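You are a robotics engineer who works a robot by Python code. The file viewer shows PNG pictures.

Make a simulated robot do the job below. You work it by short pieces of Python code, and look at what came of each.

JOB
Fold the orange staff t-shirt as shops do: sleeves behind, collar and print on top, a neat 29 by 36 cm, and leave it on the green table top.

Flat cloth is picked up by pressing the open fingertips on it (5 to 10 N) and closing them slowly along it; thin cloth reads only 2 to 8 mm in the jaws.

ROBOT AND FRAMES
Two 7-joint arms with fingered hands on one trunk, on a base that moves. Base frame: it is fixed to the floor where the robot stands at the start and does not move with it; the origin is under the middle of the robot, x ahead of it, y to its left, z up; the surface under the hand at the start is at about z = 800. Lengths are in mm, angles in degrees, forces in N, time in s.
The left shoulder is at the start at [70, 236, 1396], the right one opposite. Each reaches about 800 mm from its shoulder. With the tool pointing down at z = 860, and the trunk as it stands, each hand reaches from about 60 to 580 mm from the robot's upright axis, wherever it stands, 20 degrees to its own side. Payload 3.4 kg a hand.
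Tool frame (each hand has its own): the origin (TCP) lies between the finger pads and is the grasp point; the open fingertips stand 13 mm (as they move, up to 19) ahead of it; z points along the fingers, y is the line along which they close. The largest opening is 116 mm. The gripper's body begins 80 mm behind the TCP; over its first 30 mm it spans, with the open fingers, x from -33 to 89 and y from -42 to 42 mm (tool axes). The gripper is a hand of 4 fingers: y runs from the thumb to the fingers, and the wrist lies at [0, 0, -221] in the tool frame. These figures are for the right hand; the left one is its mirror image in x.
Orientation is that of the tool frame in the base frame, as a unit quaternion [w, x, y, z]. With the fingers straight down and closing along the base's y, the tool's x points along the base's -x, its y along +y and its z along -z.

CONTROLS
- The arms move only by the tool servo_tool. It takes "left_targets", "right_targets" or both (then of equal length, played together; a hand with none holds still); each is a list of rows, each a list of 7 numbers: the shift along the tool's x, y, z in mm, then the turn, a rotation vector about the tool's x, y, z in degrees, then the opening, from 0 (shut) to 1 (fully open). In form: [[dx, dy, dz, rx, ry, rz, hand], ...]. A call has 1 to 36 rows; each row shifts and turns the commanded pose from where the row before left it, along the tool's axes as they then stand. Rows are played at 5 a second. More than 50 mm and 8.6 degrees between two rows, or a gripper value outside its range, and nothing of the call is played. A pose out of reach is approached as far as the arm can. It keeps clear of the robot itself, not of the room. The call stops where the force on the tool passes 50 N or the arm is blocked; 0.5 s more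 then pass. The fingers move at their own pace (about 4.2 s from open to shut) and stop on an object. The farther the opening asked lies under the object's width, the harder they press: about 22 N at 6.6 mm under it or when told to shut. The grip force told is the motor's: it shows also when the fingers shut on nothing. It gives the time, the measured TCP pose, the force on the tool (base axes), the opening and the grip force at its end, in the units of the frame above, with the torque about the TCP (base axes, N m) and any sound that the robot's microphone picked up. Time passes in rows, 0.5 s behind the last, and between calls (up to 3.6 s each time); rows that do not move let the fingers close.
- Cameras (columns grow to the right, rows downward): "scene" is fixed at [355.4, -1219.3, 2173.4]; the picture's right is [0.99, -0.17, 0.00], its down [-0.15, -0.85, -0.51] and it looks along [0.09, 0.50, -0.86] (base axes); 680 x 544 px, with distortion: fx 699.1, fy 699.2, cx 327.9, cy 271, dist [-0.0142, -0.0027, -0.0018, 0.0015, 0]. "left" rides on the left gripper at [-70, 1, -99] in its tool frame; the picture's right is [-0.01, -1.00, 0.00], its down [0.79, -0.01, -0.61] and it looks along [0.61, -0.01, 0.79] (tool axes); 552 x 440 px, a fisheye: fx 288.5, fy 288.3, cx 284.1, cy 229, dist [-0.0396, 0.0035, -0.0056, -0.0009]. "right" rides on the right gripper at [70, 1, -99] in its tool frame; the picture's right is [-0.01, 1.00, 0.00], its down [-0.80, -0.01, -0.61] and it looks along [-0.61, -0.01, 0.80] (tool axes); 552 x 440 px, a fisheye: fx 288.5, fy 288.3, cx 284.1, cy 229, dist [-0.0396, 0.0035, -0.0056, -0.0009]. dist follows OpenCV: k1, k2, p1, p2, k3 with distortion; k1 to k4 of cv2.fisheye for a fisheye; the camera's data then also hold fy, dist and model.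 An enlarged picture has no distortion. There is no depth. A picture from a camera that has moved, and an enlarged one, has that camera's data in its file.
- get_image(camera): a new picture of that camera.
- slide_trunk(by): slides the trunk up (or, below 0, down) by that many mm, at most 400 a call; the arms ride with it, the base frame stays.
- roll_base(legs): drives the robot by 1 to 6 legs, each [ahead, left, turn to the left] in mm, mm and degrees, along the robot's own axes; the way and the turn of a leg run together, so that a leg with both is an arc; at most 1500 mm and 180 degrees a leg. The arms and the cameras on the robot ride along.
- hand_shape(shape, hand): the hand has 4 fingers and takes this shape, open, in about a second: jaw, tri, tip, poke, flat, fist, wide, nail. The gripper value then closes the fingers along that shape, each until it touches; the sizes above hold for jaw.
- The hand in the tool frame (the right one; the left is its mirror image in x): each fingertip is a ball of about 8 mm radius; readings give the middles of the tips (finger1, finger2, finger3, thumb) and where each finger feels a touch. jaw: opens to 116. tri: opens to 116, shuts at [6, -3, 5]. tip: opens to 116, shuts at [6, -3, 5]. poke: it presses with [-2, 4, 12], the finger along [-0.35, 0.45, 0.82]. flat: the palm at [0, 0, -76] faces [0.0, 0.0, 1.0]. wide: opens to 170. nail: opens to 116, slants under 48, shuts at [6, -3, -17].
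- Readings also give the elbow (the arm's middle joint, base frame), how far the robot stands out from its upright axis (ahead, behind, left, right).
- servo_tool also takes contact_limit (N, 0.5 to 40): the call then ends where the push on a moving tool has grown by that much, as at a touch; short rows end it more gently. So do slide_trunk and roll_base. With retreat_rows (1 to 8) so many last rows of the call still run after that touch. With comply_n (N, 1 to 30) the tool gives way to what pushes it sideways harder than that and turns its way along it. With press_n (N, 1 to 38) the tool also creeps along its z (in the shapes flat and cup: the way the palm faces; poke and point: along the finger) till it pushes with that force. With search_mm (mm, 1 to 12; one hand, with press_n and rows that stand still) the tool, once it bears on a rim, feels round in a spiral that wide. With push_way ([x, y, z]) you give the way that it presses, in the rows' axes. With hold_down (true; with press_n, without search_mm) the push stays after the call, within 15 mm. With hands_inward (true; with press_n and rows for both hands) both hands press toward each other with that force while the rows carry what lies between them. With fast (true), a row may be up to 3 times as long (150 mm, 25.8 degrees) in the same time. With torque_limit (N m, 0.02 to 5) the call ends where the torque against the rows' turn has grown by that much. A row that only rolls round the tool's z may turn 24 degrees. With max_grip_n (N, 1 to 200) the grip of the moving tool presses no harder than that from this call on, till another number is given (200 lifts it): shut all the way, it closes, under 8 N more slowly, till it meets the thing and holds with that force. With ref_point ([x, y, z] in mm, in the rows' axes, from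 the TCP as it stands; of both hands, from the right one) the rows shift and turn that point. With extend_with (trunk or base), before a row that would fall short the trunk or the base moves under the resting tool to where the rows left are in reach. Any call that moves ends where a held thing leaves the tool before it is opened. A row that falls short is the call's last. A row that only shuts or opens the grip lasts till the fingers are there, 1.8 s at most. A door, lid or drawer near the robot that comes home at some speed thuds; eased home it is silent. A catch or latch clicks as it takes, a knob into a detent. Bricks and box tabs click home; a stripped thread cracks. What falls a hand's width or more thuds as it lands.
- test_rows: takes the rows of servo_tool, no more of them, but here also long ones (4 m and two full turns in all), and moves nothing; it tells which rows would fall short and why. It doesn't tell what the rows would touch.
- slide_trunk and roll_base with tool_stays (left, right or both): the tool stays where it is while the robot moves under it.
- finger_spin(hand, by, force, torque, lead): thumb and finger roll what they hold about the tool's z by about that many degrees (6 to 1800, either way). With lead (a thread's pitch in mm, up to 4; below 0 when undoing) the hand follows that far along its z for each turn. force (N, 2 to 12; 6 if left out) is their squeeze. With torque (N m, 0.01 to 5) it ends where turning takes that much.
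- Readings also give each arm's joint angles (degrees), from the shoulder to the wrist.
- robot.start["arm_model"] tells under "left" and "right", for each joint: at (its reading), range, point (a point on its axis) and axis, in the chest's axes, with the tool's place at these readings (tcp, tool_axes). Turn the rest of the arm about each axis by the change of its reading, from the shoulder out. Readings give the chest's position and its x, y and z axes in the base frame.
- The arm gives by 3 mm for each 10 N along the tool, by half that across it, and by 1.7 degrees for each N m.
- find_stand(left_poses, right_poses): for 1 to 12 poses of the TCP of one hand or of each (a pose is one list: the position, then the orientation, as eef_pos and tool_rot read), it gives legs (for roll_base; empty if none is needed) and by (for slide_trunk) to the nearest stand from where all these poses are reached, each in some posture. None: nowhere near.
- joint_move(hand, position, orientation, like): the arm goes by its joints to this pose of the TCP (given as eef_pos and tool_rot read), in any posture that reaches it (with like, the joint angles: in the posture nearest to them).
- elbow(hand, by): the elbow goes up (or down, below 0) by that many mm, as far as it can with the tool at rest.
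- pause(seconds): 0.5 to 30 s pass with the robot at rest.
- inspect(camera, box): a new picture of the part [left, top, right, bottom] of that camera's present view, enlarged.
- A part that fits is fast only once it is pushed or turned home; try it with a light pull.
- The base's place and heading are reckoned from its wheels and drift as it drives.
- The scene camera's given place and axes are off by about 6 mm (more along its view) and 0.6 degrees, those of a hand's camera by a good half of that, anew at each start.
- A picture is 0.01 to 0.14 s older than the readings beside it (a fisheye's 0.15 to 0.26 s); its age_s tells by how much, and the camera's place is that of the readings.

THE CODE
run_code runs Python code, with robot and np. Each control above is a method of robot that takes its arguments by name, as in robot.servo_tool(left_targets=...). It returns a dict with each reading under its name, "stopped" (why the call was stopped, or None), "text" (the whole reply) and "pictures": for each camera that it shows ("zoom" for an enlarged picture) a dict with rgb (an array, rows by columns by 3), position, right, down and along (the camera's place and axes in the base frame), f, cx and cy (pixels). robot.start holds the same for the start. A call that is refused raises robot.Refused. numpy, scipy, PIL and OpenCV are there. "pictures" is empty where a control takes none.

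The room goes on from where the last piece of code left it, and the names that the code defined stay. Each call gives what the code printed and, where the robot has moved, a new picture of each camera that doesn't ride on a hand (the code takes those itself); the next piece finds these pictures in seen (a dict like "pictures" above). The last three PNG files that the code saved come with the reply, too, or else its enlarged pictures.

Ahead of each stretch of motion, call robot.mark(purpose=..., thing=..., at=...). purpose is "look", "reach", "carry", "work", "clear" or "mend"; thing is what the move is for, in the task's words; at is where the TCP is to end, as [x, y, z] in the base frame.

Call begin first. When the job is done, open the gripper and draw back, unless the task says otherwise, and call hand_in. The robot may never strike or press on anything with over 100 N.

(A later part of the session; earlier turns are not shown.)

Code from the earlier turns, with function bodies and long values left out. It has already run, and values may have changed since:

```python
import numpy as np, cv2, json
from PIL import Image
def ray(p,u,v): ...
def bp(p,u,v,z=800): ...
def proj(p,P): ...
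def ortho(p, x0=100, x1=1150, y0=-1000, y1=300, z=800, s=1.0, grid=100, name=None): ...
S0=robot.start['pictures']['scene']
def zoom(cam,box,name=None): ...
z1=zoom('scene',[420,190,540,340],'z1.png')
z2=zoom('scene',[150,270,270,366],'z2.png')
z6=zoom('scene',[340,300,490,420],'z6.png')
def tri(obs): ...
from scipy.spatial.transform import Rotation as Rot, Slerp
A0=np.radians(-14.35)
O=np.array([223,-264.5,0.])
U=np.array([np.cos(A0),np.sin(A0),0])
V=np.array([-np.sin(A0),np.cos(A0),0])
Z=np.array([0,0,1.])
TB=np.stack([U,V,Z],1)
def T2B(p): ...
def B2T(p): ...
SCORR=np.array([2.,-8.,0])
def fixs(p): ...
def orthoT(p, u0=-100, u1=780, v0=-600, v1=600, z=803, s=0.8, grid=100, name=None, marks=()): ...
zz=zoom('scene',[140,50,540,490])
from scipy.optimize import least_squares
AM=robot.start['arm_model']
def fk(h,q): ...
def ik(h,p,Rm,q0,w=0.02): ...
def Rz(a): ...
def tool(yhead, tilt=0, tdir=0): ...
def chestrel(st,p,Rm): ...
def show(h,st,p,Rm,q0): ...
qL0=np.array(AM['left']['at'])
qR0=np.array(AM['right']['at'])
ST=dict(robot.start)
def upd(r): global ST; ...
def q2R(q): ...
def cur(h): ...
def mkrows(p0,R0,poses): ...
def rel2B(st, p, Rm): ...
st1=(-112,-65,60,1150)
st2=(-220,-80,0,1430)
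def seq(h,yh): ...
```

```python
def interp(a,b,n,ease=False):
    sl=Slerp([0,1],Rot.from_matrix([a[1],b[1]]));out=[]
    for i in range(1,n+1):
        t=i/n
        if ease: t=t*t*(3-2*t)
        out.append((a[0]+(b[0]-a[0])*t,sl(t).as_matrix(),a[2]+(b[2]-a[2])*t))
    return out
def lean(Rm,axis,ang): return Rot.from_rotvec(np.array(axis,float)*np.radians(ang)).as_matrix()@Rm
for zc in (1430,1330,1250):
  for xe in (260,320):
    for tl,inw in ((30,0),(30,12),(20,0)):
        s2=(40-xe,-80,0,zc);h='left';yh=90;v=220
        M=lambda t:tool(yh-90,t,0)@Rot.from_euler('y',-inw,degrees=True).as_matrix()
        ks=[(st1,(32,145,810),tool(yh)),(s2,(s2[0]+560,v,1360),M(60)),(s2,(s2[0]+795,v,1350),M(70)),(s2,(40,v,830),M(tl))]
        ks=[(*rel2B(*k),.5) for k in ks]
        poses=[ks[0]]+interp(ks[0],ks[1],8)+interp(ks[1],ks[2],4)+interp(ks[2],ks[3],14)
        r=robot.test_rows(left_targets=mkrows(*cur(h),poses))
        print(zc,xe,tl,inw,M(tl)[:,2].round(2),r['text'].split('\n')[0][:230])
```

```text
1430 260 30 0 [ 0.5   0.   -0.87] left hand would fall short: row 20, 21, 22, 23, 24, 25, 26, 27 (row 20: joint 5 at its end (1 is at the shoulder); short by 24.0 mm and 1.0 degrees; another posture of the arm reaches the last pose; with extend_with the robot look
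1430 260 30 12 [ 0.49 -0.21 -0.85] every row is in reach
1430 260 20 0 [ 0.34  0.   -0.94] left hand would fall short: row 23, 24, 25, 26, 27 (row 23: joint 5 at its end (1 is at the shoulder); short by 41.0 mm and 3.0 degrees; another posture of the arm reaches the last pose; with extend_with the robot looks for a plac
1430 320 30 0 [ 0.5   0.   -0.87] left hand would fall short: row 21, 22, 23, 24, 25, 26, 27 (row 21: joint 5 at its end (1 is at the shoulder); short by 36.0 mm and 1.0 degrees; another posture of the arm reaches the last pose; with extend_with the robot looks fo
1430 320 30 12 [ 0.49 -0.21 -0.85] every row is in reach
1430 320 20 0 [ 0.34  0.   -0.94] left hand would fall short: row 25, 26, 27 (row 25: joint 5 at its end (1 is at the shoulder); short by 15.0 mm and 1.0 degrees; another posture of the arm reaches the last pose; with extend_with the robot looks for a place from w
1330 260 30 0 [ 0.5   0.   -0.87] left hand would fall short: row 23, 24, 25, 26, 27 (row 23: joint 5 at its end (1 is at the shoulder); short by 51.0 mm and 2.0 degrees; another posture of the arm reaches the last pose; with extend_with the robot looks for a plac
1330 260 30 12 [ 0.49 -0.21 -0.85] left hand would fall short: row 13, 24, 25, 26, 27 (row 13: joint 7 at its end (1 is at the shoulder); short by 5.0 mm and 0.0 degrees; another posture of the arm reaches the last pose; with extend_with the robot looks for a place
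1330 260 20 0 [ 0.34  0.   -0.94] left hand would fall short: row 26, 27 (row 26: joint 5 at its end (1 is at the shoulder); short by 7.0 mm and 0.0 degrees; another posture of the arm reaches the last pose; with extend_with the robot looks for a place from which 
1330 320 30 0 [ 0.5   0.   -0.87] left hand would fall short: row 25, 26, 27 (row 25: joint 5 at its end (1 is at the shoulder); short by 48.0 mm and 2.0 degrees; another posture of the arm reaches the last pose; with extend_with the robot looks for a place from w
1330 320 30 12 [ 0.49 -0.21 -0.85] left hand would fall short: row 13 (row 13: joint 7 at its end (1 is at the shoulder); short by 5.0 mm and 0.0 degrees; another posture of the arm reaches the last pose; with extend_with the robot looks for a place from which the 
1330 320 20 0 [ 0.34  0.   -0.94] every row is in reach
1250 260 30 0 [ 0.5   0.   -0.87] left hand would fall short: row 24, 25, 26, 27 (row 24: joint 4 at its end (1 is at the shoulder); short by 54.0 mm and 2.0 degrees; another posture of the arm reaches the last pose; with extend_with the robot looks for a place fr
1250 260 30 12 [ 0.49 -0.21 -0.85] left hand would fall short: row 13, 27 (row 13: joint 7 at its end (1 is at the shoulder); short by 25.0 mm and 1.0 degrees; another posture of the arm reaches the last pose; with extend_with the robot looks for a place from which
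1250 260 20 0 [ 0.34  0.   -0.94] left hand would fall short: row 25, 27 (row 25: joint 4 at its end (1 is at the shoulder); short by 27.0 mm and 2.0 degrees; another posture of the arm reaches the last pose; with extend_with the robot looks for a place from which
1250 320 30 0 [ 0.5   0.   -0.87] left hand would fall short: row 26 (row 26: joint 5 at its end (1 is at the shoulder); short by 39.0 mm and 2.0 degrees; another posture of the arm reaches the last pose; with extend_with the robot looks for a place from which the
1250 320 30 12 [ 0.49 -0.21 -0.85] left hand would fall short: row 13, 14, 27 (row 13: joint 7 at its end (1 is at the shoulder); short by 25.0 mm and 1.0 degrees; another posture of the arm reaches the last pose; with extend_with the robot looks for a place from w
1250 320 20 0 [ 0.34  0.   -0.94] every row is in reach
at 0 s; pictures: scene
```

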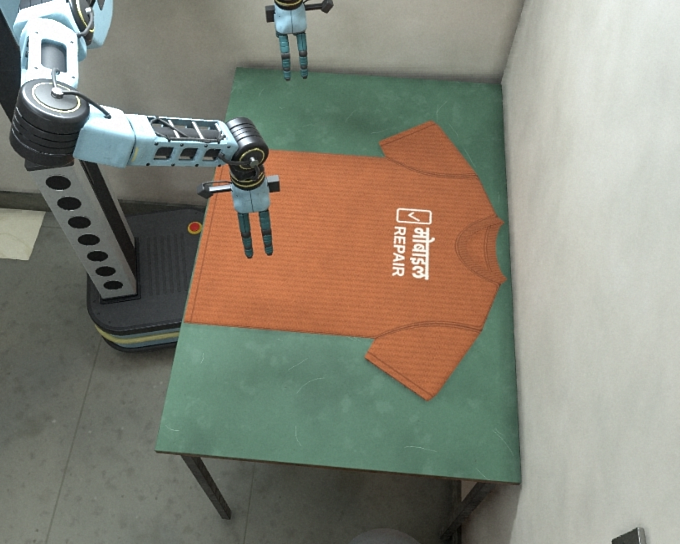

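```python
DR=np.zeros(3)  # drift: reckoned minus true, in table axes
def leg_to(u,v,hd):
    x,y,a=ST['robot x, y, heading'];P=T2B([u,v,0])
    th=hd+np.degrees(A0)-a;d=Rz(-a)@np.array([P[0]-x,P[1]-y,0])
    t=np.radians(th);k=1 if abs(t)<1e-6 else np.sin(t/2)/(t/2)
    d=Rz(-th/2)@d/k
    return [float(d[0]),float(d[1]),float(th)]
def where():
    x,y,a=ST['robot x, y, heading']
    print('t',ST['t'],'robotT',B2T([x,y,0])[:2].round(1),'hd',round(a-np.degrees(A0),1),'chest z',ST['chest position'][2],'stopped',ST['stopped'])
    for h in ('left','right'):
        p,Rm=cur(h);print(' ',h,B2T(p).round(1),'z',(TB.T@Rm[:,2]).round(2),'y',(TB.T@Rm[:,1]).round(2),'open',ST[h+'_opening'],'grip',ST[h+'_grip_force'],'F',ST[h+'_force'],'q',np.round(ST[h+'_joint angles']),'elb',B2T(ST[h+'_elbow']).round())
lg=leg_to(-114,-65,60);print(lg)
robot.mark(purpose='reach',thing='orange t-shirt, left fold line at hem and shoulder',at=[float(x) for x in T2B((632,145,812))])
r=upd(robot.roll_base(legs=[lg]));print(r['text']);where()
```

```text
[-25.6029627401406, -323.8372364305809, 45.65]
t: 2.6
left_eef_pos: [446.8, 22.9, 1084.1]
left_tool_rot: [-0.001, -0.397, 0.918, 0.0]
left_force: [-0.1, 0.5, 0.6]
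left_moment: [-0.06, -0.04, -0.01]
left_opening: 115.9
left_grip_force: 0.0
left_shape: jaw
left_fingertips: [[-18.9, 65.9, 6.0], [19.6, 65.9, 5.0], [19.2, -66.0, 5.2], [-19.3, -65.8, 5.4]]
left_joint angles: [49.0, -2.9, -51.8, 76.0, -142.8, 108.6, -35.2]
left_elbow: [151.0, 45.9, 1231.0]
right_eef_pos: [663.4, -361.8, 1068.5]
right_tool_rot: [-0.002, -0.396, 0.918, -0.001]
right_force: [0.0, -0.5, 0.0]
right_moment: [0.08, -0.01, -0.02]
right_opening: 115.9
right_grip_force: 0.0
right_shape: jaw
right_fingertips: [[18.6, 65.0, 4.4], [-18.5, 65.8, 4.8], [-18.7, -66.4, 4.9], [19.3, -65.8, 4.8]]
right_joint angles: [10.1, 103.7, -38.7, 114.4, 91.5, -59.0, -71.9]
right_elbow: [525.0, -586.0, 1447.0]
trunk travel left (down, up): [-903.0, 37.0]
robot x, y, heading: [101.3, -300.7, 46.6]
stands out: [570.0, 260.0, 300.0, 570.0]
chest position: [101.6, -298.9, 1396.0]
chest axes: [[0.6855, 0.7281, -0.0019], [-0.7281, 0.6855, 0.0002], [0.0015, 0.0012, 1.0]]
t 2.6 robotT [-108.9  -65.2] hd 61.0 chest z 1396.0 stopped None
  left [ 145.6  333.9 1084.1] z [-0. -0. -1.] y [-0.88  0.48  0.  ] open 115.9 grip 0.0 F [-0.1, 0.5, 0.6] q [  49.   -3.  -52.   76. -143.  109.  -35.] elb [-147.  283. 1231.]
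  right [ 450.8   14.9 1068.5] z [-0. -0. -1.] y [-0.87  0.48 -0.  ] open 115.9 grip 0.0 F [0.0, -0.5, 0.0] q [ 10. 104. -39. 114.  92. -59. -72.] elb [ 372. -237. 1447.]
at 3 s; pictures: scene
```

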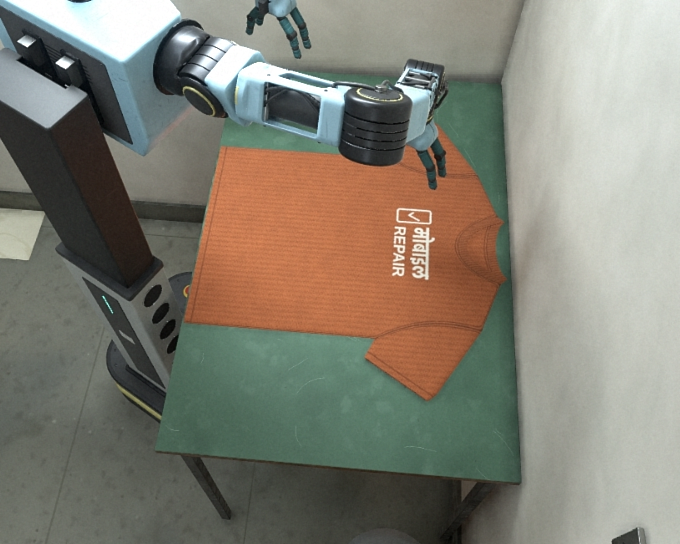

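```python
def img(cam): return robot.get_image(camera=cam)['pictures'][cam]
zoom('scene',[50,220,250,440],'z1.png')
L=img('left');R=img('right')
orthoT(L,u0=-150,u1=780,v0=-400,v1=600,name='a.png');orthoT(R,u0=-150,u1=780,v0=-600,v1=600,name='b.png')
def TP(p,Rm,o): return (T2B(p),TB@Rm,o)
def curp(h): 
    p,Rm=cur(h);return (p,Rm,ST[h+'_opening']/116)
OP=70/116
goalL=TP((32,144,1078),tool(-90),OP);goalR=TP((632,144,1078),tool(90,10,0),OP)
for h,g in (('left',goalL),('right',goalR)):
    print(h,np.degrees(Rot.from_matrix(g[1]@cur(h)[1].T).as_rotvec()))
pl=interp(curp('left'),goalL,20,True);pr=interp(curp('right'),goalR,20,True)
print(robot.test_rows(left_targets=mkrows(*cur('left'),pl),right_targets=mkrows(*cur('right'),pr))['text'])
```

```text
left [ 1.36951025e-01 -1.72402314e-02  1.18876669e+02]
right [  3.00793462 -10.3267726  -60.84740544]
every row is in reach
left fingertips at the last pose, as now bent (base frame): [[255.0, -194.0, 1073.0], [292.0, -203.0, 1073.0], [325.0, -75.0, 1073.0], [288.0, -66.0, 1073.0]]
right fingertips at the last pose, as now bent (base frame): [[870.0, -214.0, 1070.0], [906.0, -223.0, 1077.0], [874.0, -351.0, 1076.0], [838.0, -342.0, 1070.0]]
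at 3 s; pictures: scene, z1.png, a.png, b.png
```

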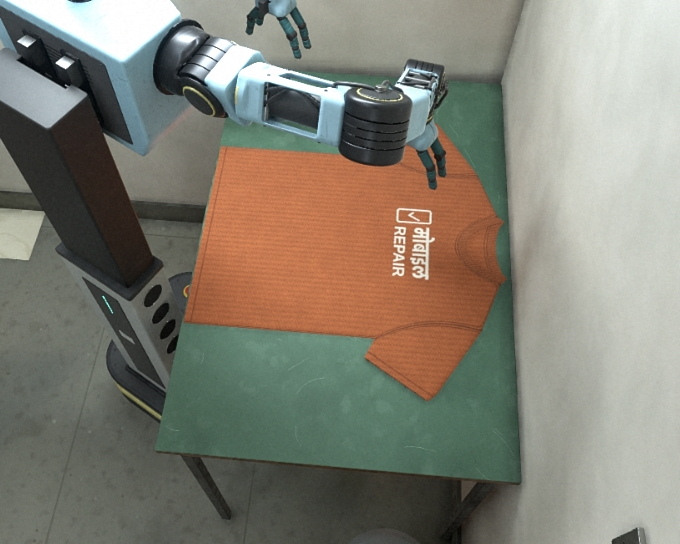

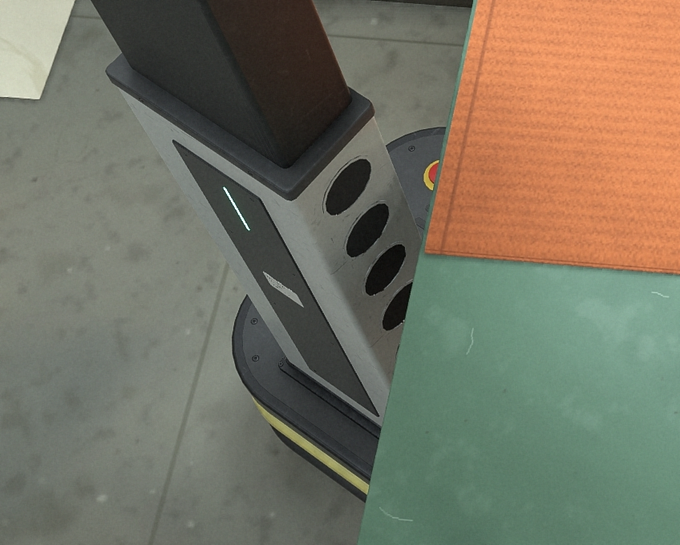

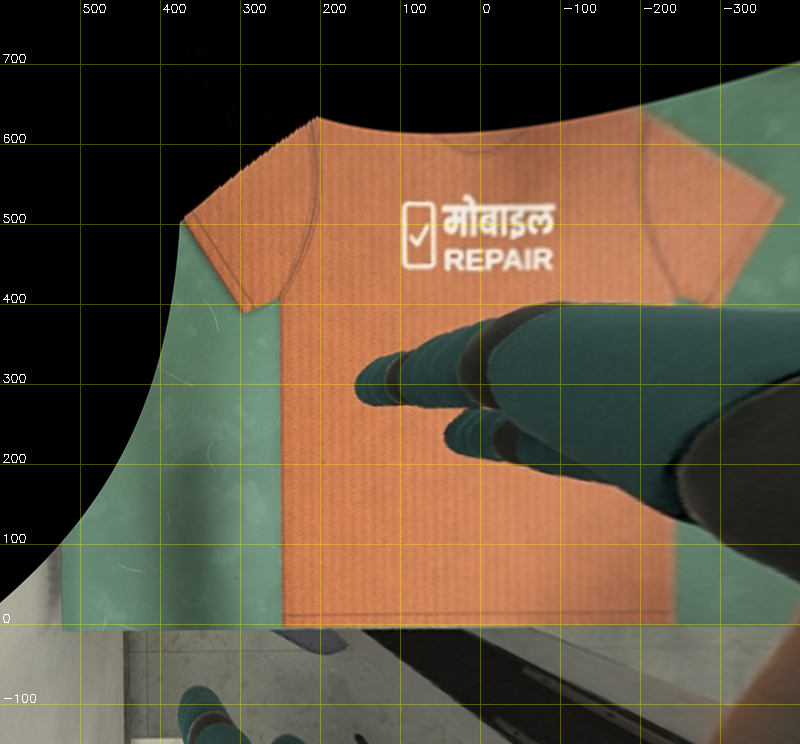

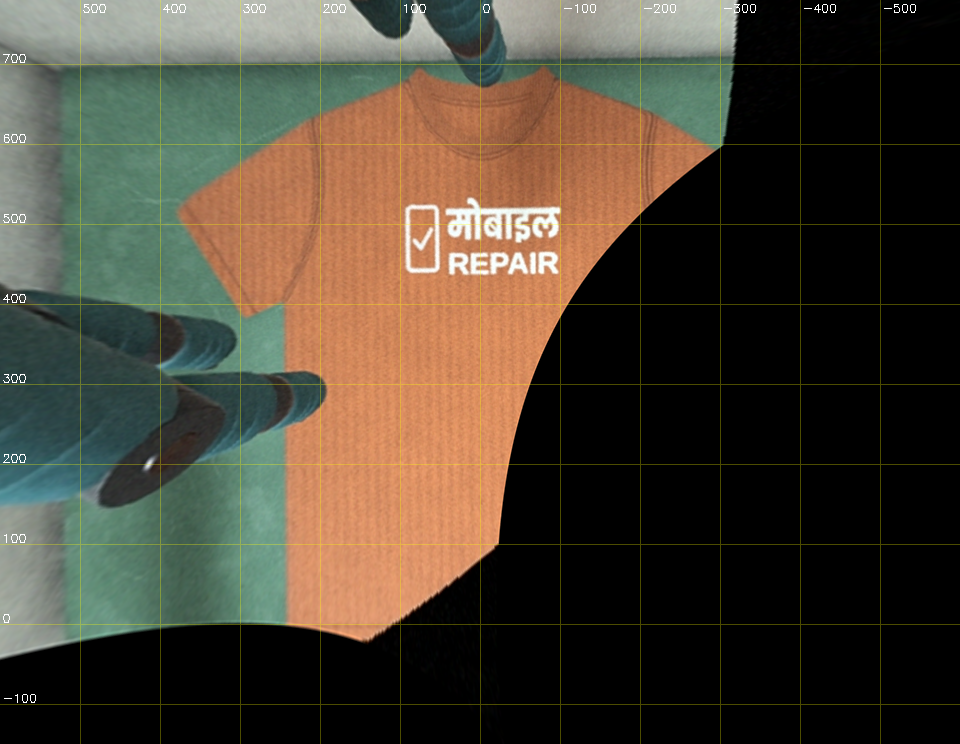

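```python
def go(pl=None,pr=None,test=True,**kw):
    a={}
    if pl is not None: a['left_targets']=mkrows(*cur('left'),pl)
    if pr is not None: a['right_targets']=mkrows(*cur('right'),pr)
    if test:
        t=robot.test_rows(**a)['text']
        if 'every row is in reach' not in t: print(t);raise RuntimeError('short')
    r=upd(robot.servo_tool(**a,**kw));return r
PICS=[('S0',S0),('L1',L),('R1',R)]
goalL=TP((29,144,1078),tool(-90),OP);goalR=TP((620,142,1078),tool(90,8,0),OP)
pl=interp(curp('left'),goalL,22,True);pr=interp(curp('right'),goalR,22,True)
r=go(pl,pr);print(r['text']);where()
L=img('left');R=img('right');PICS+=[('L2',L),('R2',R)]
orthoT(L,u0=-100,u1=500,v0=-300,v1=450,s=1.2,grid=50,name='a.png',marks=[(29,144)]);orthoT(R,u0=300,u1=780,v0=-300,v1=450,s=1.2,grid=50,name='b.png',marks=[(620,142)])
```

```text
t: 8.2
left_eef_pos: [286.6, -133.6, 1078.5]
left_tool_rot: [-0.001, 0.992, -0.125, 0.001]
left_force: [-0.1, 0.1, 0.1]
left_moment: [0.0, -0.03, 0.0]
left_opening: 71.1
left_grip_force: 0.1
left_shape: jaw
left_fingertips: [[-18.5, 43.1, 5.2], [18.4, 42.8, 5.3], [19.2, -43.0, 5.2], [-19.1, -42.8, 4.9]]
left_joint angles: [58.5, 14.5, -88.0, 123.4, -119.4, 101.1, 134.3]
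left_elbow: [105.0, 109.0, 1255.0]
right_eef_pos: [858.3, -281.8, 1078.4]
right_tool_rot: [0.069, 0.123, 0.99, -0.009]
right_force: [-0.3, -0.5, -0.3]
right_moment: [0.06, -0.06, 0.01]
right_opening: 71.1
right_grip_force: 0.1
right_shape: jaw
right_fingertips: [[19.4, 44.0, 4.8], [-18.9, 42.6, 4.9], [-18.1, -43.1, 4.5], [19.6, -43.3, 5.1]]
right_joint angles: [47.8, 52.7, -33.1, 58.2, 52.2, -88.8, -37.2]
right_elbow: [572.0, -446.0, 1295.0]
left joints allow a turn about the tool's z of: [310.0, -50.0]
right joints allow a turn about the tool's z of: [240.0, -130.0]
trunk travel left (down, up): [-903.0, 37.0]
robot x, y, heading: [101.3, -300.8, 46.6]
stands out: [600.0, 260.0, 330.0, 590.0]
chest position: [103.4, -299.7, 1396.4]
chest axes: [[0.6856, 0.728, -0.0024], [-0.728, 0.6856, 0.0016], [0.0028, 0.0006, 1.0]]
t 8.2 robotT [-108.9  -65.3] hd 61.0 chest z 1396.4 stopped None
  left [  29.2  142.6 1078.5] z [ 0.  0. -1.] y [-0. -1. -0.] open 71.1 grip 0.1 F [-0.1, 0.1, 0.1] q [  58.   14.  -88.  123. -119.  101.  134.] elb [-207.  333. 1255.]
  right [ 619.8  140.7 1078.4] z [ 0.14 -0.   -0.99] y [-0.  1. -0.] open 71.1 grip 0.1 F [-0.3, -0.5, -0.3] q [ 48.  53. -33.  58.  52. -89. -37.] elb [ 383.  -89. 1295.]
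at 8 s; pictures: scene, a.png, b.png
```

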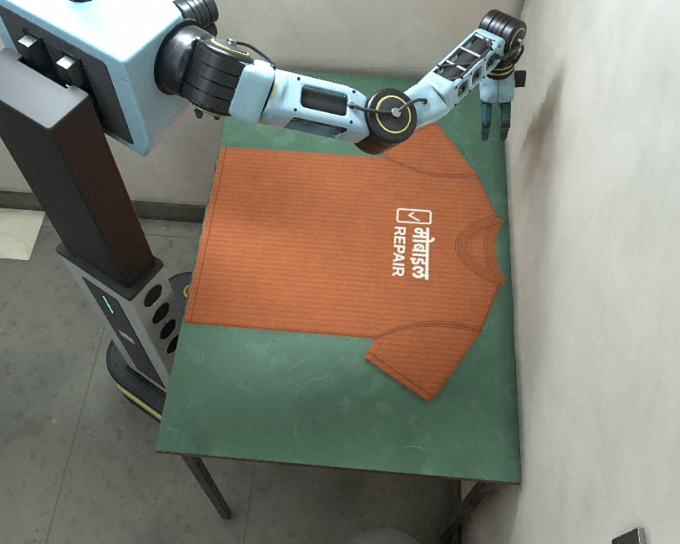

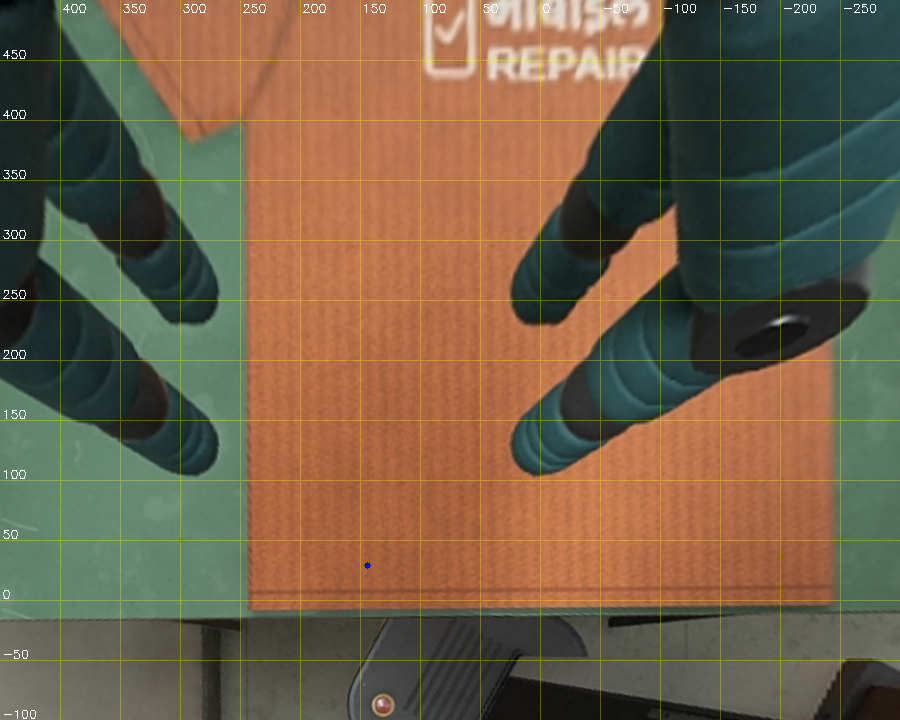

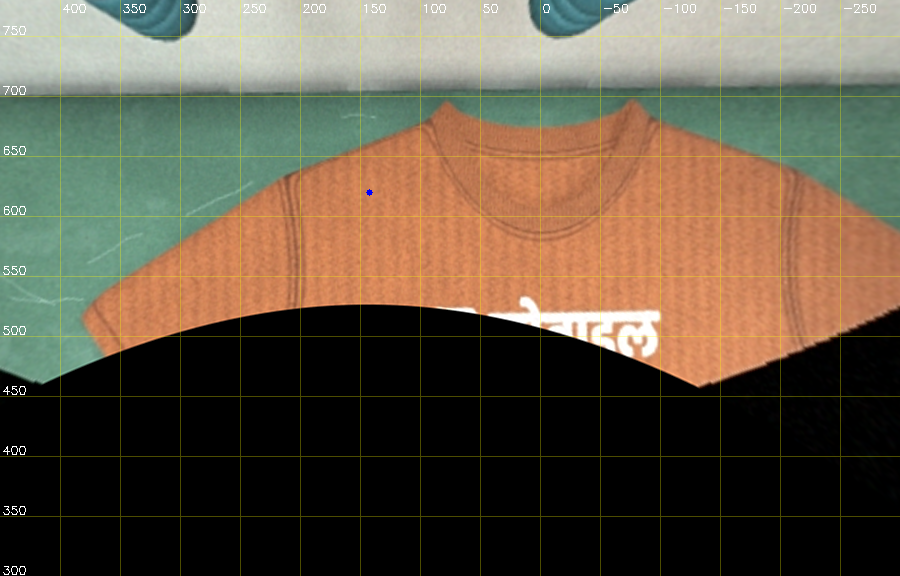

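```python
r=upd(robot.slide_trunk(by=-238));where()
L=img('left');R=img('right');PICS+=[('L3',L),('R3',R)]
orthoT(L,u0=-50,u1=200,v0=-20,v1=320,s=2.5,grid=50,name='a.png',marks=[(25,143)]);orthoT(R,u0=520,u1=760,v0=-50,v1=320,s=2.5,grid=50,name='b.png',marks=[(620,143)])
Image.fromarray(np.hstack([L['rgb'],R['rgb']])).save('c.png')
```

```text
t 11.7 robotT [-108.9  -65.3] hd 61.0 chest z 1158.2 stopped None
  left [ 29.3 142.6 841.3] z [ 0.  0. -1.] y [-0. -1. -0.] open 71.1 grip 0.1 F [-0.1, 0.1, 0.8] q [  59.   14.  -88.  123. -119.  101.  134.] elb [-206.  333. 1018.]
  right [620.2 140.8 841.1] z [ 0.14 -0.   -0.99] y [-0.  1. -0.] open 70.7 grip 0.0 F [-0.2, 0.2, 0.3] q [ 48.  52. -33.  58.  52. -89. -38.] elb [ 384.  -88. 1057.]
at 12 s; pictures: scene, a.png, b.png, c.png
```

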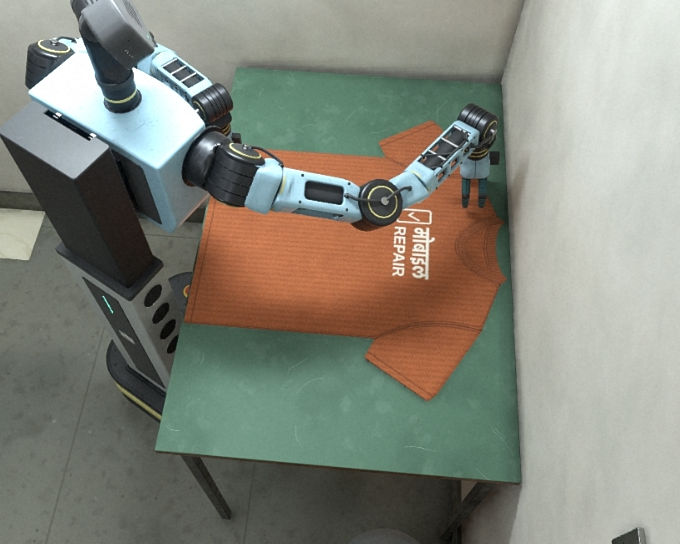

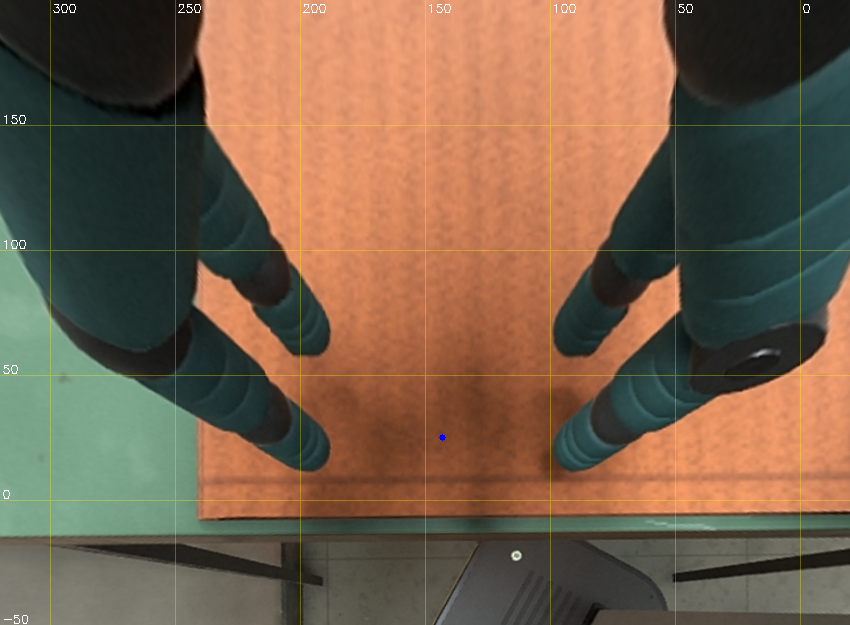

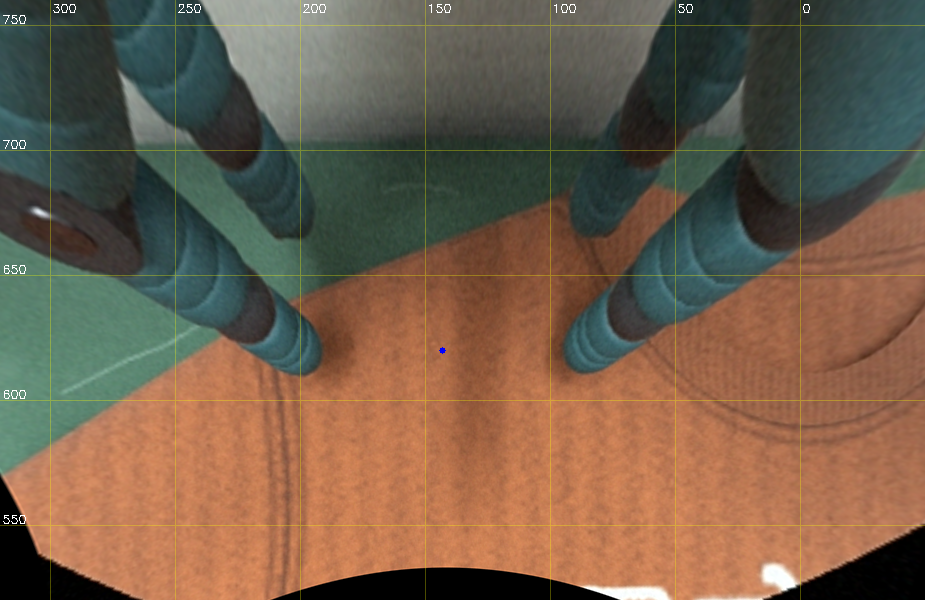

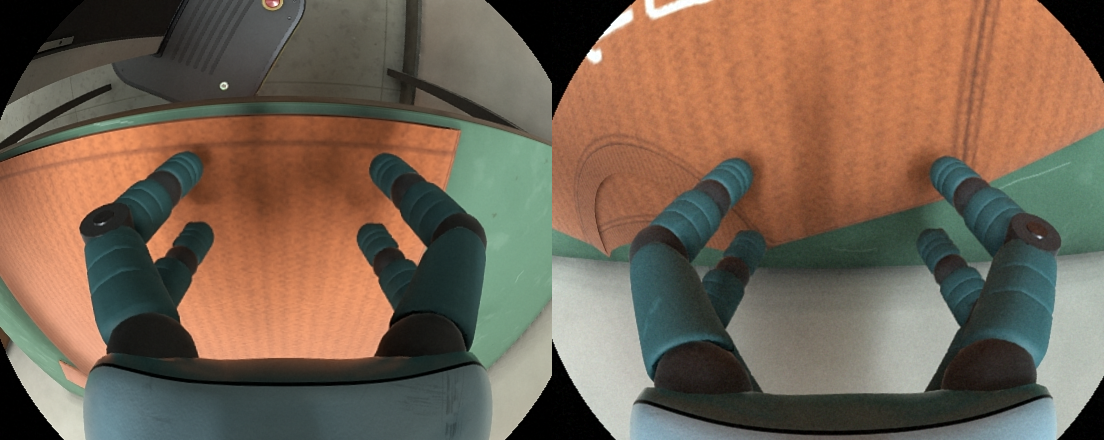

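```python
goalL=TP((26,142,821),tool(-90),OP);goalR=TP((622,142,822),tool(90,3,0),OP)
r=go(interp(curp('left'),goalL,4,True),interp(curp('right'),goalR,4,True));where()
rows=[[0,0,0,0,0,0,OP]]*7
r=upd(robot.servo_tool(left_targets=rows,right_targets=rows,press_n=7));print(r['text']);where()
```

```text
t 12.9 robotT [-108.9  -65.3] hd 61.0 chest z 1158.2 stopped None
  left [ 25.8 142.4 820.5] z [ 0.  0. -1.] y [-0. -1. -0.] open 70.7 grip 0.0 F [0.0, 0.1, 0.7] q [  57.   16.  -90.  122. -122.   99.  134.] elb [-213.  331. 1011.]
  right [621.5 142.3 821.6] z [ 0.05  0.   -1.  ] y [0. 1. 0.] open 70.7 grip 0.0 F [-0.6, -0.3, 0.3] q [ 53.  48. -34.  45.  52. -88. -44.] elb [ 380.  -62. 1059.]
t: 14.9
left_eef_pos: [283.2, -132.9, 814.6]
left_tool_rot: [0.0, 0.992, -0.125, 0.001]
left_force: [0.8, 0.6, 6.9]
left_mean force: [0.56, 0.23, 4.51]
left_moment: [-0.09, 0.05, 0.0]
left_opening: 69.0
left_grip_force: 0.1
left_shape: jaw
left_fingertips: [[-18.5, 43.1, 5.2], [18.4, 42.8, 5.3], [19.2, -43.0, 5.2], [-18.8, -42.9, 4.1]]
left_joint angles: [56.8, 15.6, -91.1, 121.7, -122.8, 97.9, 133.0]
left_elbow: [98.0, 109.0, 1009.0]
right_eef_pos: [860.7, -281.1, 814.8]
right_tool_rot: [0.025, 0.127, 0.992, -0.004]
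right_force: [-0.2, 0.8, 7.6]
right_mean force: [0.13, 0.39, 4.37]
right_moment: [-0.16, 0.03, 0.0]
right_opening: 70.0
right_grip_force: 0.0
right_shape: jaw
right_fingertips: [[18.8, 44.7, 4.2], [-18.9, 42.6, 4.9], [-18.1, -43.1, 4.5], [17.8, -43.3, 5.4]]
right_joint angles: [53.4, 46.7, -33.9, 42.5, 51.8, -87.1, -44.7]
right_elbow: [576.0, -413.0, 1058.0]
left joints allow a turn about the tool's z of: [320.0, -50.0]
right joints allow a turn about the tool's z of: [230.0, -130.0]
trunk travel left (down, up): [-665.0, 275.0]
robot x, y, heading: [101.3, -300.8, 46.6]
stands out: [610.0, 260.0, 340.0, 600.0]
chest position: [101.4, -299.7, 1158.2]
chest axes: [[0.6856, 0.728, -0.0016], [-0.728, 0.6856, 0.0006], [0.0016, 0.0008, 1.0]]
t 14.9 robotT [-108.9  -65.3] hd 61.0 chest z 1158.2 stopped None
  left [ 25.7 142.4 814.6] z [ 0.  0. -1.] y [-0. -1. -0.] open 69.0 grip 0.1 F [0.8, 0.6, 6.9] q [  57.   16.  -91.  122. -123.   98.  133.] elb [-214.  331. 1009.]
  right [621.9 142.  814.8] z [ 0.05 -0.   -1.  ] y [ 0.  1. -0.] open 70.0 grip 0.0 F [-0.2, 0.8, 7.6] q [ 53.  47. -34.  42.  52. -87. -45.] elb [ 379.  -56. 1058.]
at 15 s; pictures: scene
```

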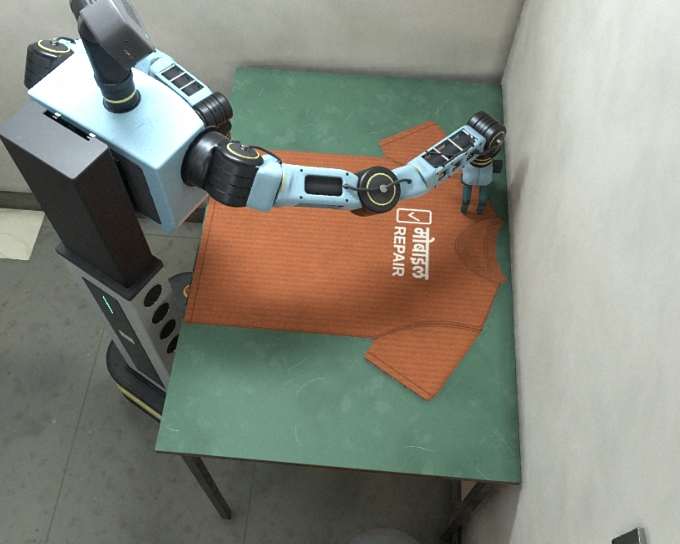

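```python
def pinch(hands,op0,n=16,press=7,tail=3,**kw):
    rows=[[0,0,0,0,0,0,float(op0*(1-(i+1)/n))] for i in range(n)]+[[0,0,0,0,0,0,0]]*tail
    return upd(robot.servo_tool(**{h+'_targets':rows for h in hands},press_n=press,**kw))
def both(name='c.png'):
    global L,R
    L=img('left');R=img('right');Image.fromarray(np.hstack([L['rgb'],R['rgb']])).save(name)
r=pinch(('left','right'),OP);print(r['text']);where()
both()
zoom('left',[190,100,380,290],'a.png');zoom('right',[190,100,380,290],'b.png')
```

```text
t: 24.1
left_eef_pos: [282.4, -133.5, 813.5]
left_tool_rot: [-0.001, 0.992, -0.125, 0.001]
left_force: [0.5, 0.1, 6.8]
left_mean force: [0.37, 0.03, 6.66]
left_moment: [0.03, -0.06, 0.0]
left_opening: 12.2
left_grip_force: 22.0
left_shape: jaw
left_fingertips: [[-18.7, 7.0, 1.9], [19.0, 8.4, 2.8], [18.9, -9.2, 2.8], [-17.6, -8.9, 2.0]]
left_joint angles: [56.7, 15.6, -91.2, 121.8, -123.0, 97.8, 133.0]
left_elbow: [97.0, 108.0, 1009.0]
right_eef_pos: [860.1, -281.1, 813.7]
right_tool_rot: [0.025, 0.127, 0.992, -0.002]
right_force: [-0.6, -0.9, 6.9]
right_mean force: [-0.08, -0.22, 6.7]
right_moment: [-0.01, 0.15, 0.01]
right_opening: 12.9
right_grip_force: 21.8
right_shape: jaw
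right_fingertips: [[19.2, 6.9, 1.9], [-18.7, 7.4, 3.2], [-18.8, -9.4, 4.1], [19.5, -10.4, 1.4]]
right_joint angles: [53.1, 46.7, -33.7, 42.8, 51.8, -86.9, -44.7]
right_elbow: [575.0, -414.0, 1058.0]
left joints allow a turn about the tool's z of: [320.0, -50.0]
right joints allow a turn about the tool's z of: [230.0, -130.0]
trunk travel left (down, up): [-665.0, 275.0]
robot x, y, heading: [101.3, -300.8, 46.6]
stands out: [590.0, 260.0, 340.0, 590.0]
chest position: [101.1, -300.1, 1158.2]
chest axes: [[0.6856, 0.728, -0.0012], [-0.728, 0.6856, 0.0007], [0.0013, 0.0004, 1.0]]
t 24.1 robotT [-108.9  -65.3] hd 61.0 chest z 1158.2 stopped None
  left [ 25.1 141.6 813.5] z [ 0.  0. -1.] y [-0. -1. -0.] open 12.2 grip 22.0 F [0.5, 0.1, 6.8] q [  57.   16.  -91.  122. -123.   98.  133.] elb [-214.  330. 1009.]
  right [621.3 141.8 813.7] z [ 0.05  0.   -1.  ] y [0. 1. 0.] open 12.9 grip 21.8 F [-0.6, -0.9, 6.9] q [ 53.  47. -34.  43.  52. -87. -45.] elb [ 378.  -58. 1058.]
at 24 s; pictures: scene, c.png, a.png, b.png
```

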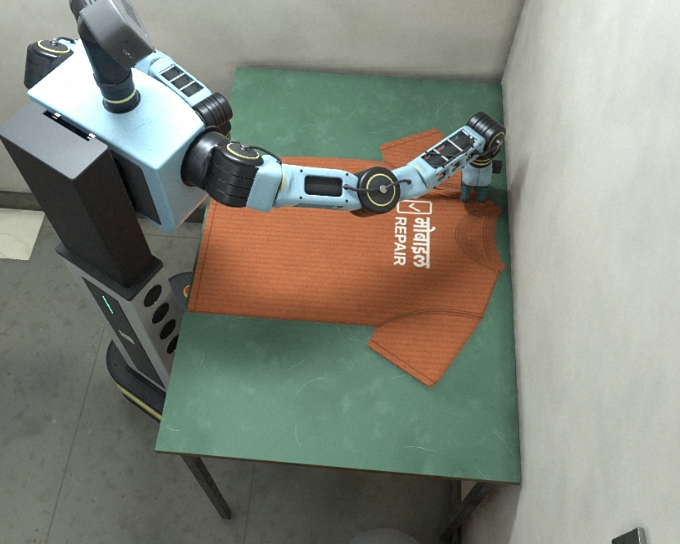

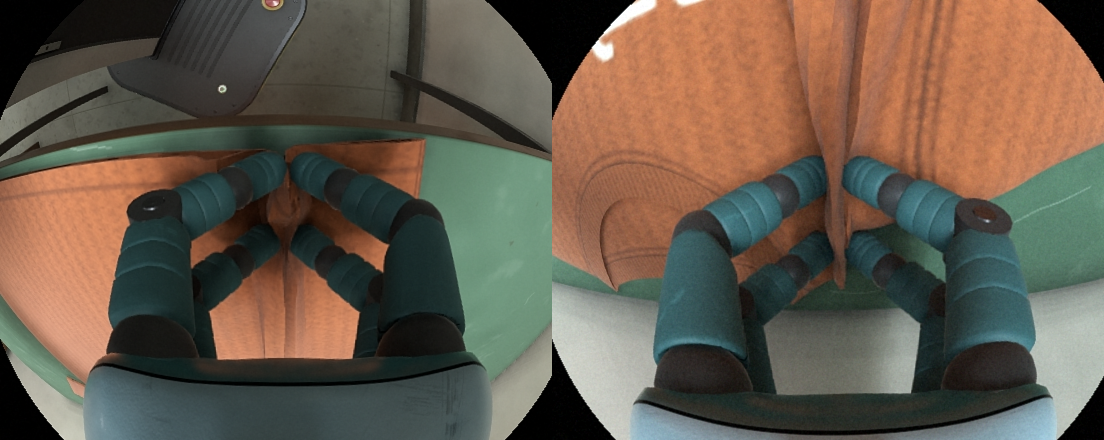

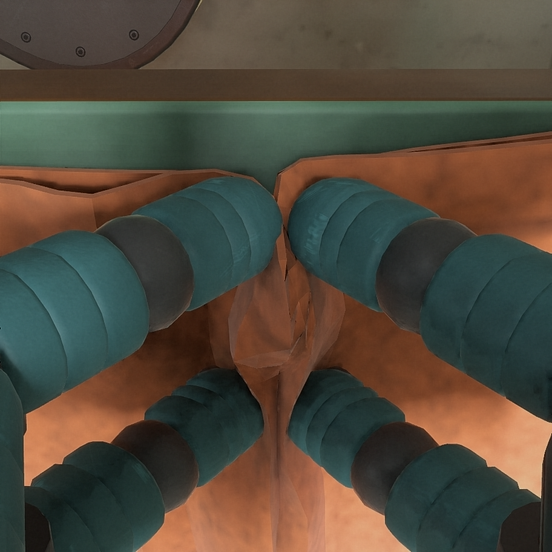

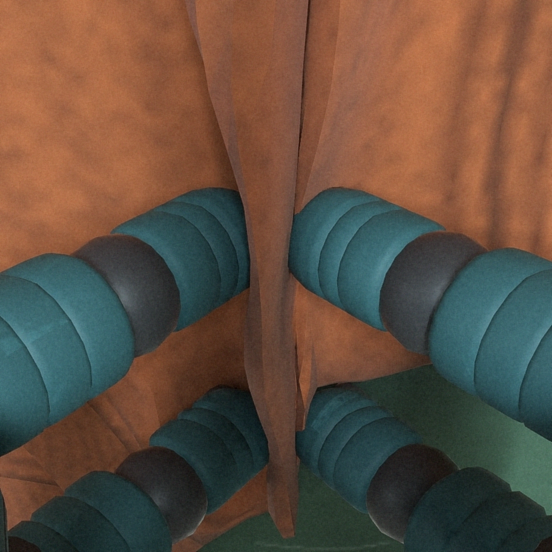

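```python
robot.mark(purpose='carry',thing='orange t-shirt, lifted by its left fold line',at=[float(x) for x in T2B((621,142,1085))])
r=upd(robot.slide_trunk(by=270));print(r['text']);where()
both()
```

```text
t: 27.8
left_eef_pos: [283.8, -132.7, 1080.5]
left_tool_rot: [0.0, 0.992, -0.125, -0.001]
left_force: [0.4, -0.3, -0.6]
left_moment: [0.03, -0.02, -0.02]
left_opening: 11.9
left_grip_force: 21.6
left_shape: jaw
left_fingertips: [[-18.7, 7.0, 1.9], [19.4, 9.3, 2.6], [19.3, -7.9, 3.3], [-17.6, -8.9, 2.0]]
left_joint angles: [56.3, 15.7, -91.5, 121.5, -123.5, 97.7, 132.8]
left_elbow: [96.0, 108.0, 1278.0]
right_eef_pos: [861.1, -280.9, 1079.3]
right_tool_rot: [0.026, 0.127, 0.992, -0.002]
right_force: [-0.5, -0.2, -1.1]
right_moment: [0.03, -0.01, 0.0]
right_opening: 12.9
right_grip_force: 21.7
right_shape: jaw
right_fingertips: [[19.2, 6.9, 1.9], [-18.7, 7.4, 3.2], [-18.8, -9.4, 4.1], [19.2, -12.0, 1.8]]
right_joint angles: [52.2, 46.7, -33.4, 43.3, 51.7, -86.4, -44.3]
right_elbow: [574.0, -415.0, 1326.0]
trunk travel left (down, up): [-935.0, 5.0]
robot x, y, heading: [101.3, -300.8, 46.6]
stands out: [590.0, 260.0, 340.0, 590.0]
chest position: [103.6, -299.4, 1429.0]
chest axes: [[0.6856, 0.728, -0.0026], [-0.728, 0.6856, 0.0015], [0.0029, 0.0008, 1.0]]
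t 27.8 robotT [-108.9  -65.3] hd 61.0 chest z 1429.0 stopped None
  left [  26.2  142.8 1080.5] z [-0. -0. -1.] y [-0. -1.  0.] open 11.9 grip 21.6 F [0.4, -0.3, -0.6] q [  56.   16.  -92.  122. -124.   98.  133.] elb [-215.  329. 1278.]
  right [ 622.3  142.3 1079.3] z [ 0.05  0.   -1.  ] y [0. 1. 0.] open 12.9 grip 21.7 F [-0.5, -0.2, -1.1] q [ 52.  47. -33.  43.  52. -86. -44.] elb [ 377.  -59. 1326.]
at 28 s; pictures: scene, c.png
```

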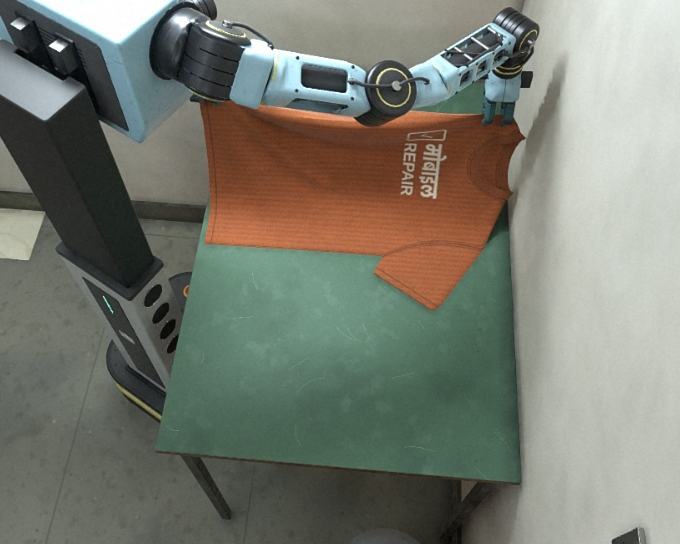

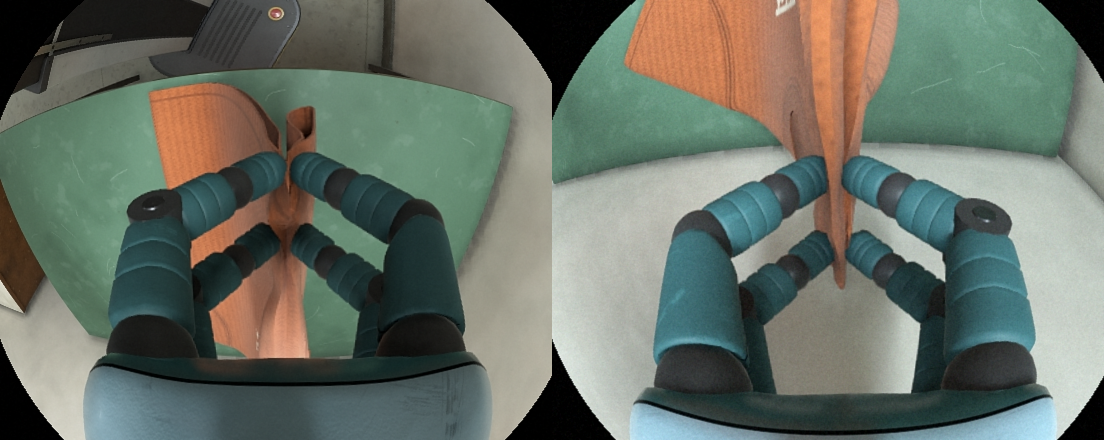

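```python
def Ry(a): return Rot.from_euler('y',a,degrees=True).as_matrix()
def pair(c,phi,span,tilt,leanL=0,leanR=0,o=0):
    d=np.array([np.cos(np.radians(phi)),np.sin(np.radians(phi)),0]);c=np.array(c,float)
    return TP(c-d*span/2,tool(phi-90,tilt,phi+90)@Ry(leanL),o),TP(c+d*span/2,tool(phi+90,tilt,phi+90)@Ry(leanR),o)
def sm(t): return t*t*(3-2*t)
def standT():
    x,y,a=ST['robot x, y, heading'];p=B2T([x,y,0]);return (p[0],p[1],a-np.degrees(A0),ST['chest position'][2])
a,b=pair((324,142.5,1080),0,596,0,12,-3);print(TB.T@a[1][:,2],TB.T@b[1][:,2],TB.T@cur('right')[1][:,2])
s=standT();c0=(B2T(cur('left')[0])+B2T(cur('right')[0]))/2
c1=Rz(s[2])@np.array([500,-120,0])+np.array([s[0],s[1],1365]);phi1=s[2]-90
print(c0,c1,phi1)
n=20;pl=[];pr=[]
for i in range(1,n+1):
    t=sm(i/n);c=c0+(c1-c0)*t
    a,b=pair(c,phi1*t,596,58*t,0,-3*(1-t));pl.append(a);pr.append(b)
print(B2T(pl[-1][0]),B2T(pr[-1][0]))
# the lay-down, tested relative to the chest
def c2(x,y,z): return Rz(s[2])@np.array([x,y,0])+np.array([s[0],s[1],z])
ex=[pair(c2(650,-60,1365),phi1,596,64,0,0),pair(c2(795,0,1350),phi1,596,70,0,0)]+[pair(c2(795-535*t,0,1350-520*t),phi1,596,70-40*t,12*t,0) for t in np.linspace(.1,1,10)]
print(robot.test_rows(left_targets=mkrows(*cur('left'),pl+[e[0] for e in ex]),right_targets=mkrows(*cur('right'),pr+[e[1] for e in ex]))['text'])
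```

```text
[ 2.07911691e-01  1.14091247e-17 -9.78147601e-01] [ 5.23359562e-02 -4.78736752e-18 -9.98629535e-01] [ 0.05205719  0.00241465 -0.99864119]
[ 324.2464652   142.50902535 1079.9       ] [ 238.78371782  313.49931242 1365.        ] -29.049999999999997
[ -21.72677897  458.19997262 1365.        ] [ 499.29421461  168.79865222 1365.        ]
every row is in reach
left fingertips at the last pose, as now bent (base frame): [[48.0, 102.0, 822.0], [71.0, 72.0, 826.0], [82.0, 84.0, 835.0], [58.0, 112.0, 830.0]]
right fingertips at the last pose, as now bent (base frame): [[488.0, -299.0, 833.0], [516.0, -325.0, 832.0], [506.0, -336.0, 823.0], [477.0, -311.0, 824.0]]
at 31 s; pictures: scene
```

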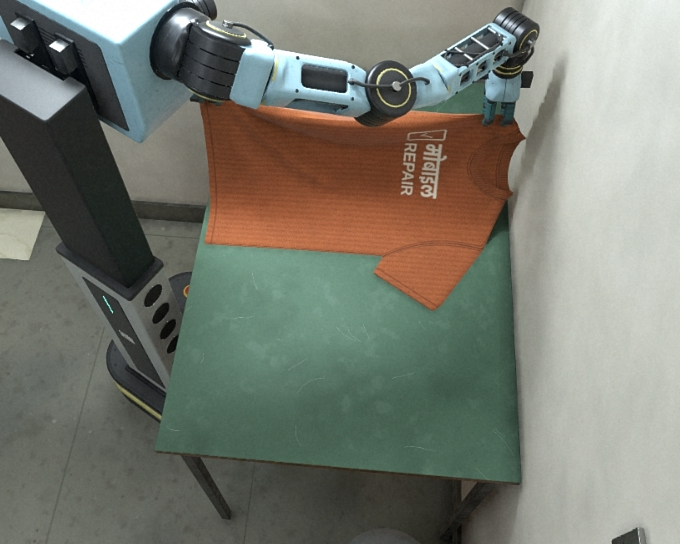

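```python
c1=Rz(s[2])@np.array([485,-120,0])+np.array([s[0],s[1],1365])
n=20;pl=[];pr=[]
for i in range(1,n+1):
    t=sm(i/n);c=c0+(c1-c0)*t
    a,b=pair(c,phi1*t,596,58*t,0,-3*(1-t));pl.append(a);pr.append(b)
robot.mark(purpose='carry',thing='orange t-shirt, lifted clear and turned along the table',at=[float(x) for x in T2B((265,-508,1365))])
r=go(pl,pr);where()
both()
```

```text
t 36.0 robotT [-108.9  -65.3] hd 61.0 chest z 1428.5 stopped None
  left [ -28.6  445.4 1365.6] z [ 0.41  0.74 -0.53] y [-0.26 -0.46 -0.85] open 10.9 grip 21.7 F [0.3, -2.1, -0.8] q [ 105.   64.  -91.  143. -134.   82.   82.] elb [-418.  347. 1465.]
  right [ 491.9  155.6 1366.2] z [ 0.41  0.74 -0.53] y [0.26 0.47 0.85] open 11.6 grip 21.9 F [-0.5, 0.9, -2.2] q [-11.  57.  41. 130.  60. -75.  16.] elb [ 336. -238. 1292.]
at 36 s; pictures: scene, c.png
```

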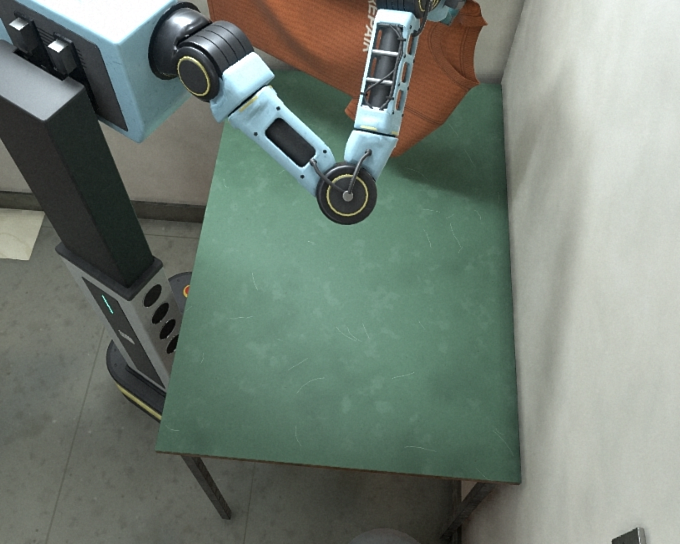

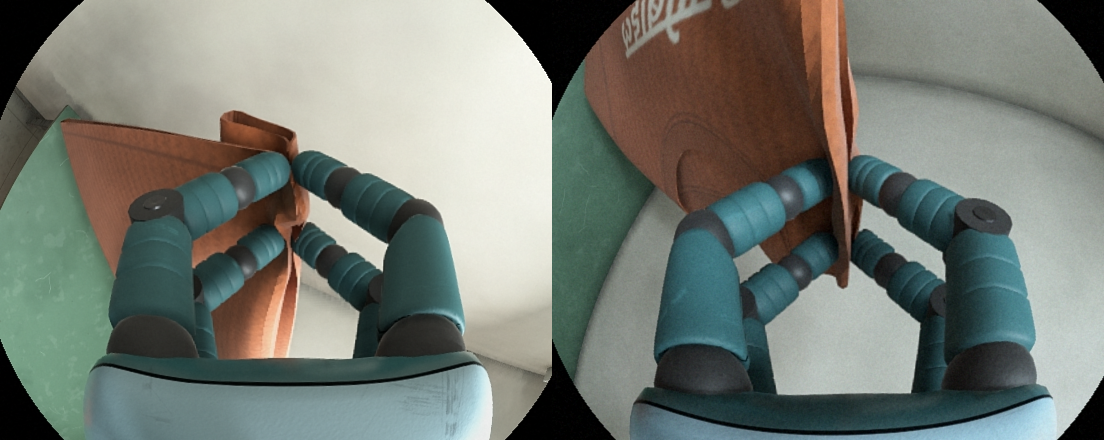

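```python
lg=leg_to(-220,-95,0);print(lg)
r=upd(robot.roll_base(legs=[lg]));where()
both()
```

```text
[-116.19547115737129, 32.27186769617991, -60.95]
t 40.2 robotT [-226.4  -95.7] hd -0.0 chest z 1428.5 stopped None
  left [ 262.3   78.5 1364.9] z [ 0.85  0.   -0.53] y [-0.53  0.   -0.85] open 10.5 grip 22.4 F [-1.3, -0.9, -0.7] q [ 105.   64.  -91.  143. -134.   82.   82.] elb [ -14.  372. 1465.]
  right [ 260.7 -517.4 1365.9] z [ 0.85  0.   -0.53] y [0.53 0.   0.85] open 11.6 grip 22.2 F [0.9, 2.1, -2.3] q [-11.  57.  41. 130.  60. -75.  16.] elb [-159. -572. 1292.]
at 40 s; pictures: scene, c.png
```

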